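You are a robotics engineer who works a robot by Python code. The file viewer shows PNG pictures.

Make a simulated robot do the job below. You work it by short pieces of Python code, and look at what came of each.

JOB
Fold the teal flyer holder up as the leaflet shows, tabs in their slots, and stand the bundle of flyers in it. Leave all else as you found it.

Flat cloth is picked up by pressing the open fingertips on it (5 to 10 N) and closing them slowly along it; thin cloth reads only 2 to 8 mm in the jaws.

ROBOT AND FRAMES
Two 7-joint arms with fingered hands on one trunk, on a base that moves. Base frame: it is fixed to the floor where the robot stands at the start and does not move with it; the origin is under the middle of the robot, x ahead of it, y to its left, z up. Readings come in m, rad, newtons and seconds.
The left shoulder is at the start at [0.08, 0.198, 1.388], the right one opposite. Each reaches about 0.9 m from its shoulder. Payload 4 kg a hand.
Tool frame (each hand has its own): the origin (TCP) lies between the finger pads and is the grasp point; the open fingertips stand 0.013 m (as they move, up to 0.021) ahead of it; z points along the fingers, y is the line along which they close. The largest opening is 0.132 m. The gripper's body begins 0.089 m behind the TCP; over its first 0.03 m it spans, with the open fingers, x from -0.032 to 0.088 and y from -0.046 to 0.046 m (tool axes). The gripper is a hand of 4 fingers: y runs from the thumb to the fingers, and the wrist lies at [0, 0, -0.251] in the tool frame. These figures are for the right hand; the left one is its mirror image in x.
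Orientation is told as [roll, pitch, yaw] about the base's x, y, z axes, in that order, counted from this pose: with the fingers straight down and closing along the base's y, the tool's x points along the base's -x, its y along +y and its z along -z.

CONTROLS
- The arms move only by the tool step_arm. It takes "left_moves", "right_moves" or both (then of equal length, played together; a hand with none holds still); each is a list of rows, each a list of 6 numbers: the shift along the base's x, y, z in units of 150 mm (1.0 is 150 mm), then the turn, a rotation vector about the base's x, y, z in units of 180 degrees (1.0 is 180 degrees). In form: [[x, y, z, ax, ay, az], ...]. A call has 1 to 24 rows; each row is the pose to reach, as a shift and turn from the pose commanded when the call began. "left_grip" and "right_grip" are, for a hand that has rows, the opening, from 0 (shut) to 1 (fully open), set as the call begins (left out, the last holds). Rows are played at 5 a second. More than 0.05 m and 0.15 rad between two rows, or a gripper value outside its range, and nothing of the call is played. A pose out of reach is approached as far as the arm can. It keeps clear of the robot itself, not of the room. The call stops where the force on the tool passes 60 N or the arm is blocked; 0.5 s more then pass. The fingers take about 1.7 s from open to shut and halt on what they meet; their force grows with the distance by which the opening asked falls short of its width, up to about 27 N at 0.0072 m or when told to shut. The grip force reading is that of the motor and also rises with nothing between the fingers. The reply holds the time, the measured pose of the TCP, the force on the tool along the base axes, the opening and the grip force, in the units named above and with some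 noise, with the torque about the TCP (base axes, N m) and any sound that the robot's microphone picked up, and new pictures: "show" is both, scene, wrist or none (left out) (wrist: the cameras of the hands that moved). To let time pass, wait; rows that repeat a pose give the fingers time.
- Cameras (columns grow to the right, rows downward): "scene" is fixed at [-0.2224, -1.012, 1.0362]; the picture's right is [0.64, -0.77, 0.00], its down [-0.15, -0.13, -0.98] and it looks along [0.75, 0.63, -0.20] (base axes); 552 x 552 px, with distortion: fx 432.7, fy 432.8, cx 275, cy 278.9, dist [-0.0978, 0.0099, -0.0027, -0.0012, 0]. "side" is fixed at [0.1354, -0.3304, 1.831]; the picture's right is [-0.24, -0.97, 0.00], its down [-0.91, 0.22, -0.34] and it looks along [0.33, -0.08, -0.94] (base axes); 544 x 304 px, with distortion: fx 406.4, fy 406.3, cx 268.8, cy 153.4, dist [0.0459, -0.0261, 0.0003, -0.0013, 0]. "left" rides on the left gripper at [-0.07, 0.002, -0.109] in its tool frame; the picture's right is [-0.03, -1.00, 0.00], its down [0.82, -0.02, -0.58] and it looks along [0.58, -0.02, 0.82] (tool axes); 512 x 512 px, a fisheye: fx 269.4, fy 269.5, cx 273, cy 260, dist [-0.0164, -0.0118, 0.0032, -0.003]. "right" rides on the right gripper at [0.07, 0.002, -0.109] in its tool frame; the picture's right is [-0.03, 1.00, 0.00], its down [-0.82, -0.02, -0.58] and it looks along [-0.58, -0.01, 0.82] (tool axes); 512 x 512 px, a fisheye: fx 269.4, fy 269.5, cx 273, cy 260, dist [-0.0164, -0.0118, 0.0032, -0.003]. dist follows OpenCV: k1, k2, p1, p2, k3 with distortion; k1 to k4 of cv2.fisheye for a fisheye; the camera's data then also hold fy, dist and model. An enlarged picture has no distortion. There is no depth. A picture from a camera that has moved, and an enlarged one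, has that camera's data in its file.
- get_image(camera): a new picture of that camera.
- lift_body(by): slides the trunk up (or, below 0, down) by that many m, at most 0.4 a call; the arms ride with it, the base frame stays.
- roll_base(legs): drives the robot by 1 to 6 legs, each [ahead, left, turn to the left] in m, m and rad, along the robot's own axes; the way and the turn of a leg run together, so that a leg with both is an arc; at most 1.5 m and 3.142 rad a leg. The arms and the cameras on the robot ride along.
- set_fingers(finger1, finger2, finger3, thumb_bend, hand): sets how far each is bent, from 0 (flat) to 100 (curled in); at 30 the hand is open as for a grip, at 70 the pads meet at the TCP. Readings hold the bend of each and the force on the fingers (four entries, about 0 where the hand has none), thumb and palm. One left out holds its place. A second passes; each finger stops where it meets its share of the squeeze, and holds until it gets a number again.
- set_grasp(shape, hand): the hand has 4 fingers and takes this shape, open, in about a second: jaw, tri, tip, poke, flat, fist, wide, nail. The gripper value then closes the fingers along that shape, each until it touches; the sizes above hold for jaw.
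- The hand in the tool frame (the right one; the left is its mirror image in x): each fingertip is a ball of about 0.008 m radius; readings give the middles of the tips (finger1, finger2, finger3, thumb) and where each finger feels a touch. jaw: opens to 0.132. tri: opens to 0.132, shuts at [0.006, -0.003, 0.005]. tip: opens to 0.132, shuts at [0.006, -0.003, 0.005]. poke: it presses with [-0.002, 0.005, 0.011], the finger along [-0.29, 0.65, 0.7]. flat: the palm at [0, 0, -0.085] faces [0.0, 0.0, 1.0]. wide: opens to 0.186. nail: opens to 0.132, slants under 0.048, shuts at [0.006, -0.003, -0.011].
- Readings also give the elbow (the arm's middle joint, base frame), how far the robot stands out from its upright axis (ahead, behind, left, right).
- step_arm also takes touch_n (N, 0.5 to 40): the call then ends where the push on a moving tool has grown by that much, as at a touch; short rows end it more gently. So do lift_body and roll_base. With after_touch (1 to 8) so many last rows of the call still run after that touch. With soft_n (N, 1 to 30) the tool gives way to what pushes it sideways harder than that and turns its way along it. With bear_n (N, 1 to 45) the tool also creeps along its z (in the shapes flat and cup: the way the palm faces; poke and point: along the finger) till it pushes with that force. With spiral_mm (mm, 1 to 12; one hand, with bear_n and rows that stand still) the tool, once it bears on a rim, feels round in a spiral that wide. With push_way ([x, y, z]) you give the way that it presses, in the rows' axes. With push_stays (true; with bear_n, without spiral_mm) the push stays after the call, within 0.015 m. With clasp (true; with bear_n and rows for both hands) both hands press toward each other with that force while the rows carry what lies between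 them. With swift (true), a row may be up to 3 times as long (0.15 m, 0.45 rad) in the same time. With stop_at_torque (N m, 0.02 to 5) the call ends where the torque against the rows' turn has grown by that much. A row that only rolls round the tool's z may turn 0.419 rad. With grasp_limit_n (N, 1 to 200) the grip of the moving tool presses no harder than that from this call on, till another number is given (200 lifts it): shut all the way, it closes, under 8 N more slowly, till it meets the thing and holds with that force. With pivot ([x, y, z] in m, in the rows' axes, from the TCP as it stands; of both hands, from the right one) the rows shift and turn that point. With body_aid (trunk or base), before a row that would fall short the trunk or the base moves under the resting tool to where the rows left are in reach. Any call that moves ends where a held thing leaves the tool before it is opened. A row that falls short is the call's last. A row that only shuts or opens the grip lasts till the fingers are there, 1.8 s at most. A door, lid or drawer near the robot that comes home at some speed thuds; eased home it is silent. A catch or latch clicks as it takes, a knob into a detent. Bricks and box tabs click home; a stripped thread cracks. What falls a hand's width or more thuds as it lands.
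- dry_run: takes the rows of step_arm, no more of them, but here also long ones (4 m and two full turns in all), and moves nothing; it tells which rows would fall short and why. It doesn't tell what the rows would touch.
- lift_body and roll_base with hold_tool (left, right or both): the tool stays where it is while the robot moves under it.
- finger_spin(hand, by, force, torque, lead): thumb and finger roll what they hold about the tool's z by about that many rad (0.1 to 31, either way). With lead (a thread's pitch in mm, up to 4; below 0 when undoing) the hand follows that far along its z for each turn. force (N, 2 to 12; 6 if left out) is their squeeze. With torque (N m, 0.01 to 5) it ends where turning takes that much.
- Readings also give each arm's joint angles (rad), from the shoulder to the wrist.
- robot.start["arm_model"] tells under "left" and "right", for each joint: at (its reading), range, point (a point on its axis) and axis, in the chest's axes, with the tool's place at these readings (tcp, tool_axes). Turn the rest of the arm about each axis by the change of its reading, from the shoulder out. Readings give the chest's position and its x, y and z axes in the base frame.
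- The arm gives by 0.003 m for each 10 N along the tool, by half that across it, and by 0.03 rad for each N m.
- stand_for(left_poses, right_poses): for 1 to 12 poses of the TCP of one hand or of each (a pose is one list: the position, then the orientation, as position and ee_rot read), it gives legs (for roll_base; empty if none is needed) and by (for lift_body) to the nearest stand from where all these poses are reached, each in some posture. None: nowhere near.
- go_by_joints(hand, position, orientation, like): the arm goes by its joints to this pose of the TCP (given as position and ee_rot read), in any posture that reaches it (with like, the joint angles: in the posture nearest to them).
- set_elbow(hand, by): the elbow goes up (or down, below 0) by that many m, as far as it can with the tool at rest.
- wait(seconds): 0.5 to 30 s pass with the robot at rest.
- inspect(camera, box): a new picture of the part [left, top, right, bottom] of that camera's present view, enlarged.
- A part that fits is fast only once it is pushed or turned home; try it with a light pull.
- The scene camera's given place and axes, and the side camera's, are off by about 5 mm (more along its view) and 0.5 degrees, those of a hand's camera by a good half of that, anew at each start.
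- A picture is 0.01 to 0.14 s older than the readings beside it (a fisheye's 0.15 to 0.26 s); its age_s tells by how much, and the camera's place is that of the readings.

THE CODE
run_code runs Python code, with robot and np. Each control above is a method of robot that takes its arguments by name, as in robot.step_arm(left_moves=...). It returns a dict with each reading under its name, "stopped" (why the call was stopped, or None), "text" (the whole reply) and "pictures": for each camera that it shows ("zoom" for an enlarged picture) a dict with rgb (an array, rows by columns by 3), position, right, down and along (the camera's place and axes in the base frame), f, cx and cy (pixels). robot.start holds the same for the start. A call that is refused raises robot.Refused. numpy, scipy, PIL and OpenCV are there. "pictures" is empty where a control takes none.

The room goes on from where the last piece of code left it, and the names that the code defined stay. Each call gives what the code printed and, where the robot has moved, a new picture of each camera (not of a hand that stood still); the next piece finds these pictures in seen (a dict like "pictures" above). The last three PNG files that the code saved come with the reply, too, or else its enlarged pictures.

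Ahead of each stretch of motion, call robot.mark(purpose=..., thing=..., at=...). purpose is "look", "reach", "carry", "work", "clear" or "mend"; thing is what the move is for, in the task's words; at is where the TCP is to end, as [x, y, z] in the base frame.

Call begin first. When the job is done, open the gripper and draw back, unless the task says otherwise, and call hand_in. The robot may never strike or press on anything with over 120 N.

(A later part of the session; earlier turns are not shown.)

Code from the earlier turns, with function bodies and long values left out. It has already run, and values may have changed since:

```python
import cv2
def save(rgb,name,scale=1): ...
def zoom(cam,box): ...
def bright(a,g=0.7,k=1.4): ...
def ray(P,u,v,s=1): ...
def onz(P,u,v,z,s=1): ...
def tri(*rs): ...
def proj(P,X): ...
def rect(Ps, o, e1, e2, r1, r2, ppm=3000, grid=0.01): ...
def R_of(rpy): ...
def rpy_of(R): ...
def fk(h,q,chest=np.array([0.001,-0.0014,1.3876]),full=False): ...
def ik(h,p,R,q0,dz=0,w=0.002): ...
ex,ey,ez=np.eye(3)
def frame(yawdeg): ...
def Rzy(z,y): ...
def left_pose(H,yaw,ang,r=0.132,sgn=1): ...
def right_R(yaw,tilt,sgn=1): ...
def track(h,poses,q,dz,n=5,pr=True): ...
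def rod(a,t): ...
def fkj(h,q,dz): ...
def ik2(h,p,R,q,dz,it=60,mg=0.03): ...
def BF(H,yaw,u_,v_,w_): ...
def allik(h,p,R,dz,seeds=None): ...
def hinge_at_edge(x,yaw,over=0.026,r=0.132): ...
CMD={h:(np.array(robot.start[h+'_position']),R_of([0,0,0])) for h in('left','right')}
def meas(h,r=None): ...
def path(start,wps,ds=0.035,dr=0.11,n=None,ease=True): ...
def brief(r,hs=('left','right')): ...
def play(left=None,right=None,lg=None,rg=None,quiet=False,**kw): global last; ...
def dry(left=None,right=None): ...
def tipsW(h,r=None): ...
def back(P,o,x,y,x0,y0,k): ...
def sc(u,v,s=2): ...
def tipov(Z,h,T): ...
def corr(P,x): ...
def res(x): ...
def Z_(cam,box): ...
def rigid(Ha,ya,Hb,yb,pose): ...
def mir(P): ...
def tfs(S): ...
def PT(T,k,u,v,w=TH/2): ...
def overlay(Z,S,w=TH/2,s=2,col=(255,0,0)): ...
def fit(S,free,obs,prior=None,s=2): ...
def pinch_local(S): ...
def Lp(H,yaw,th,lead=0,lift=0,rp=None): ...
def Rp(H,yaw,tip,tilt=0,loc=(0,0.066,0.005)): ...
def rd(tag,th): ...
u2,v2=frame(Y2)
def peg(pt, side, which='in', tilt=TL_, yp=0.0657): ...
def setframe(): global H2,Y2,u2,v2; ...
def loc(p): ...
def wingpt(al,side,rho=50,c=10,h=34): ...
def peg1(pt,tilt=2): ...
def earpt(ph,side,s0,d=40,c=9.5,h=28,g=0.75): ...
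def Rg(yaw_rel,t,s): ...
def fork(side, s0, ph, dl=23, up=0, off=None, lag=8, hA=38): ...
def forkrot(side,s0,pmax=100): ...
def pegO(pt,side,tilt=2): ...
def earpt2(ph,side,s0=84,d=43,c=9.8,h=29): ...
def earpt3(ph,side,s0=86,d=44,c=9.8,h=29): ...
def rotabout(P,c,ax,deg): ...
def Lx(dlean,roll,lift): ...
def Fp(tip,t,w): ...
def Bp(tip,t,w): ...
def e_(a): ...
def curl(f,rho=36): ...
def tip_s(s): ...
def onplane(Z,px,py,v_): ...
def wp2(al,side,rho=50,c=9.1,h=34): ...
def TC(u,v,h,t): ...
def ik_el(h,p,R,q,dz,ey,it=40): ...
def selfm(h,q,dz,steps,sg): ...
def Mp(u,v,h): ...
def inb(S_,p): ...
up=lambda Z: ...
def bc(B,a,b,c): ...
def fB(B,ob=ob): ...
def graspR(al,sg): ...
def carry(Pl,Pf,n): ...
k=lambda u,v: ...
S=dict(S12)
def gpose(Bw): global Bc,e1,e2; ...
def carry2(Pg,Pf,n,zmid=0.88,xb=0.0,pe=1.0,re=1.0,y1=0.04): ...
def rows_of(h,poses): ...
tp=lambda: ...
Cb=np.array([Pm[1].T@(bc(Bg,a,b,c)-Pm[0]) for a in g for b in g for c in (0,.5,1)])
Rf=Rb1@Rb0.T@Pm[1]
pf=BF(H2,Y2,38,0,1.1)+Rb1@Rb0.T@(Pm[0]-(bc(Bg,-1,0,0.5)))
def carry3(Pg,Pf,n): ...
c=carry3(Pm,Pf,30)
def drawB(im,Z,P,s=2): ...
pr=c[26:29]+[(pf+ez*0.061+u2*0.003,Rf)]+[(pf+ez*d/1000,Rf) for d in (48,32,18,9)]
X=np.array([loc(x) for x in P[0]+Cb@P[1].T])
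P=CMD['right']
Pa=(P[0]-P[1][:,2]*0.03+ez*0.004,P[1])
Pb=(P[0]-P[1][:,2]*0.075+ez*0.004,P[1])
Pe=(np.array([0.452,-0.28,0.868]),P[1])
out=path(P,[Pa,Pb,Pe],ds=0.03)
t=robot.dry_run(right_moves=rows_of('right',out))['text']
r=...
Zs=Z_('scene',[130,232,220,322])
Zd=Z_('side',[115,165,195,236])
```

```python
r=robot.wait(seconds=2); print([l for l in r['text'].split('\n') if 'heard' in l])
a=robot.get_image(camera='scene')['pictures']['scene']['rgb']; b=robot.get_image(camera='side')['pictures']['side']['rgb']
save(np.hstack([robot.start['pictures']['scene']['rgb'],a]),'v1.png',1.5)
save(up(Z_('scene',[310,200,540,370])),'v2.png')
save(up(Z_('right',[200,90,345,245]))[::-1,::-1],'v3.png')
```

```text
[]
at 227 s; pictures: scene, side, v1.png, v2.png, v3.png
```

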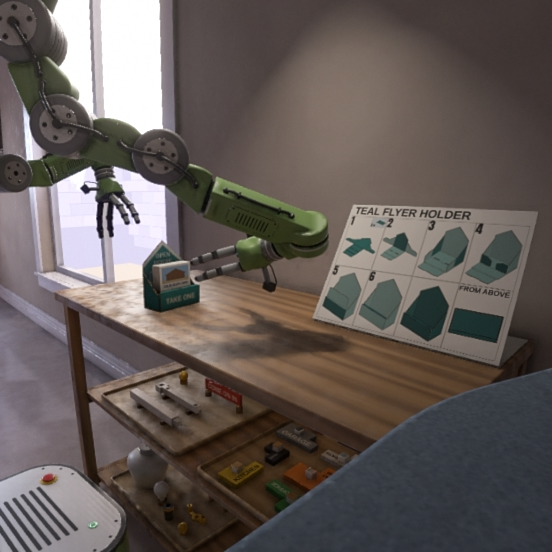

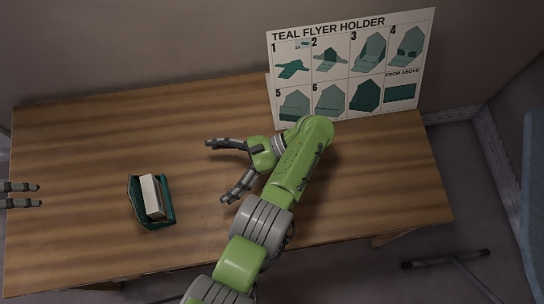

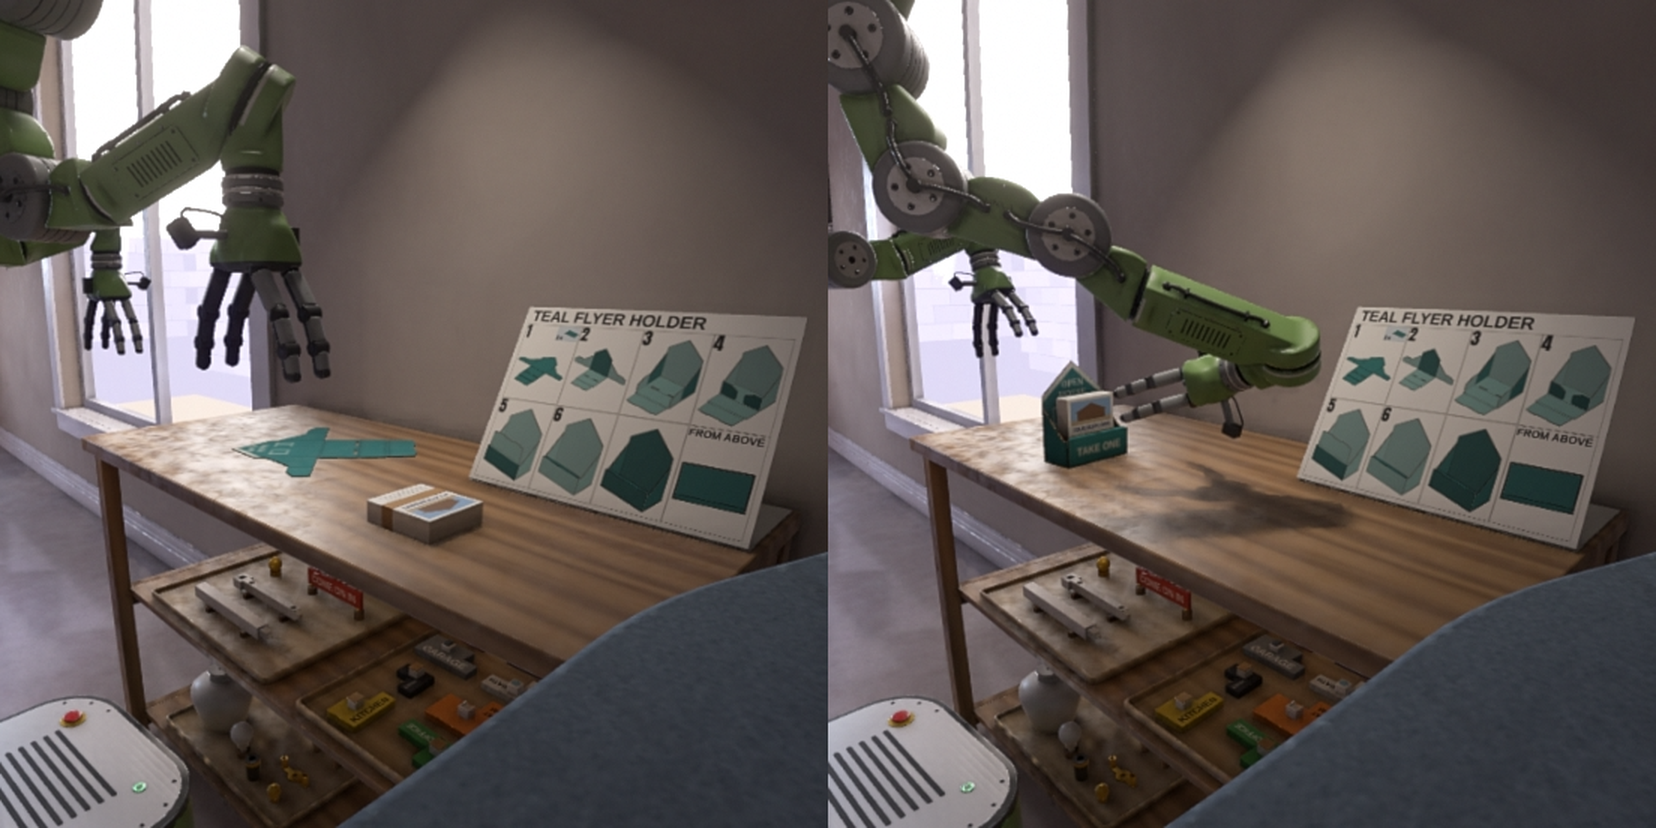

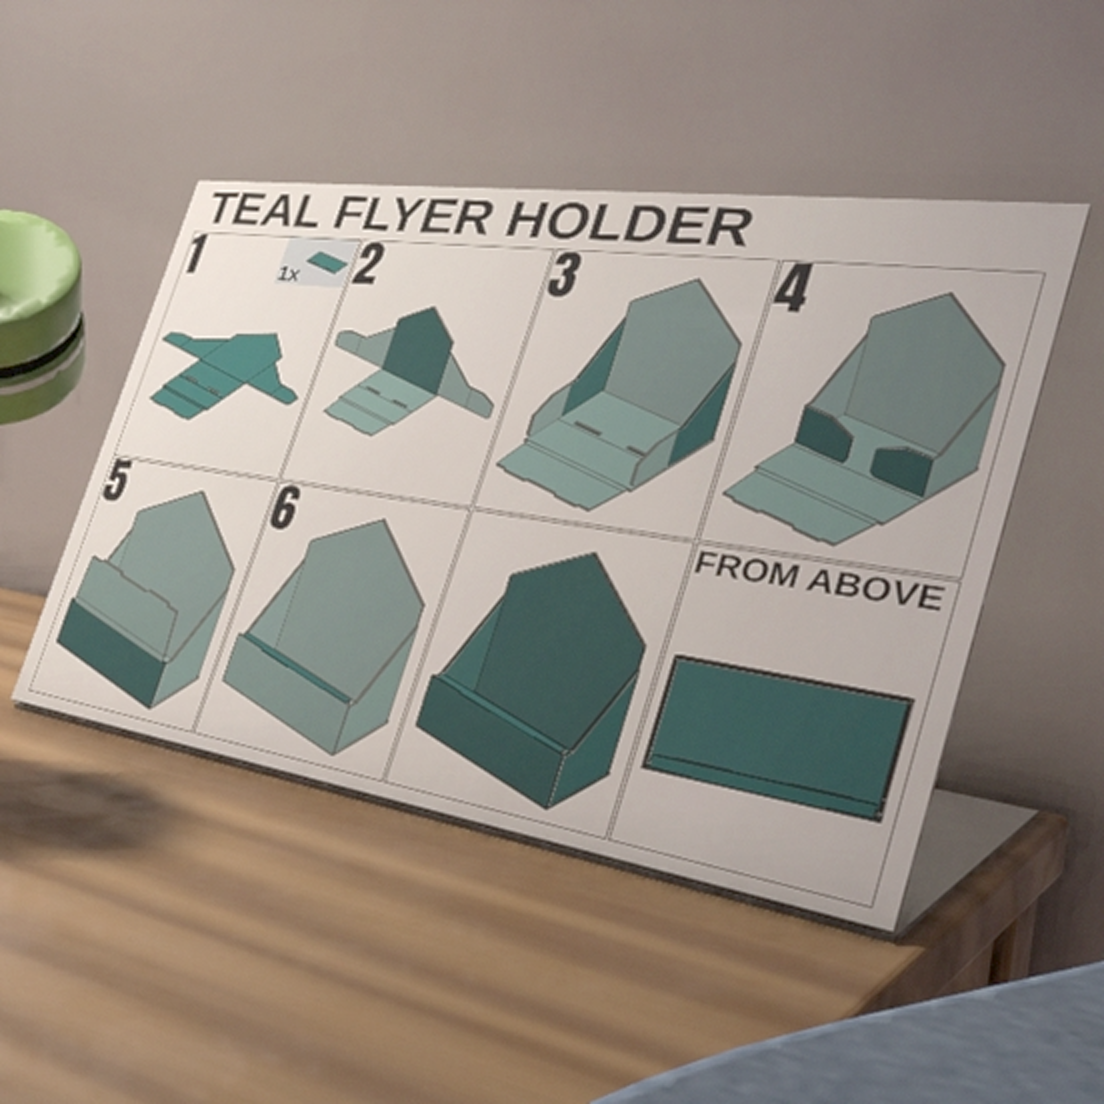

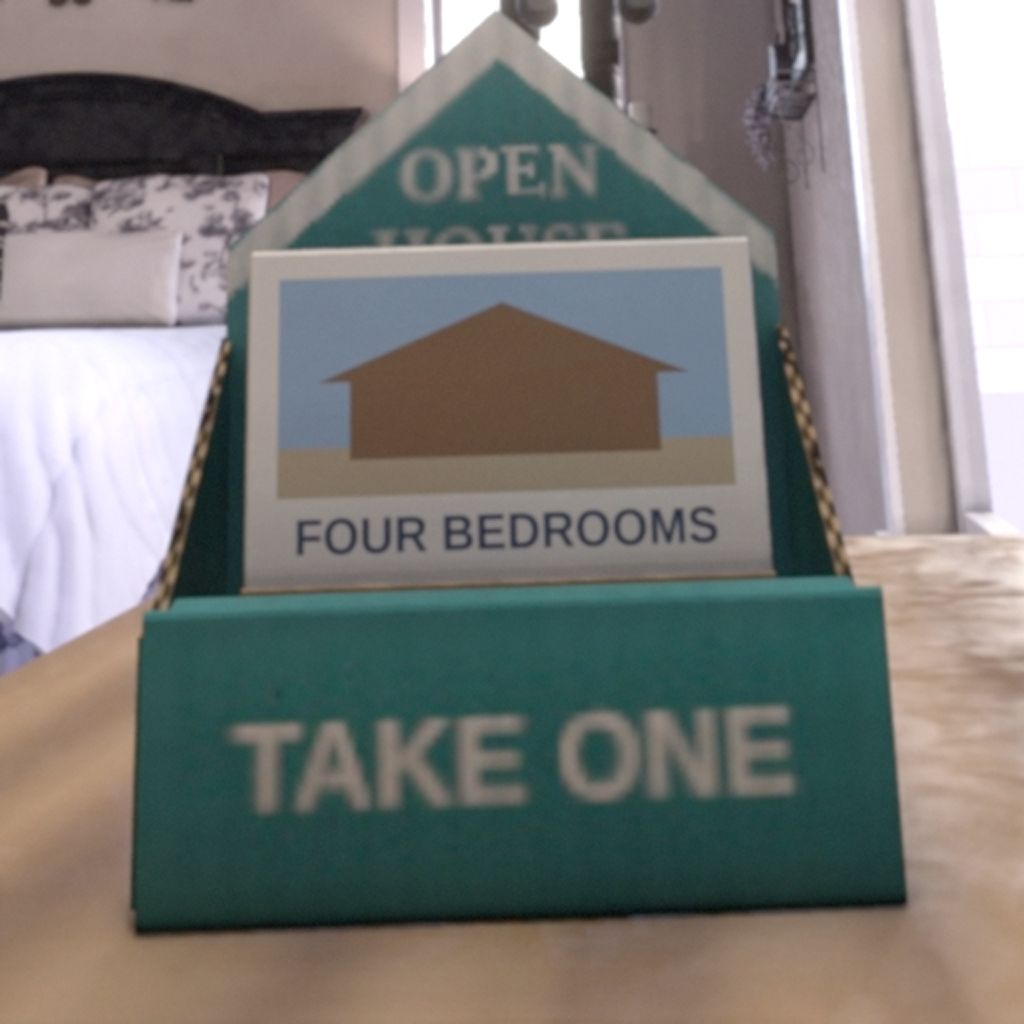

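Request:
hand_in()

```text
Handed in.
```

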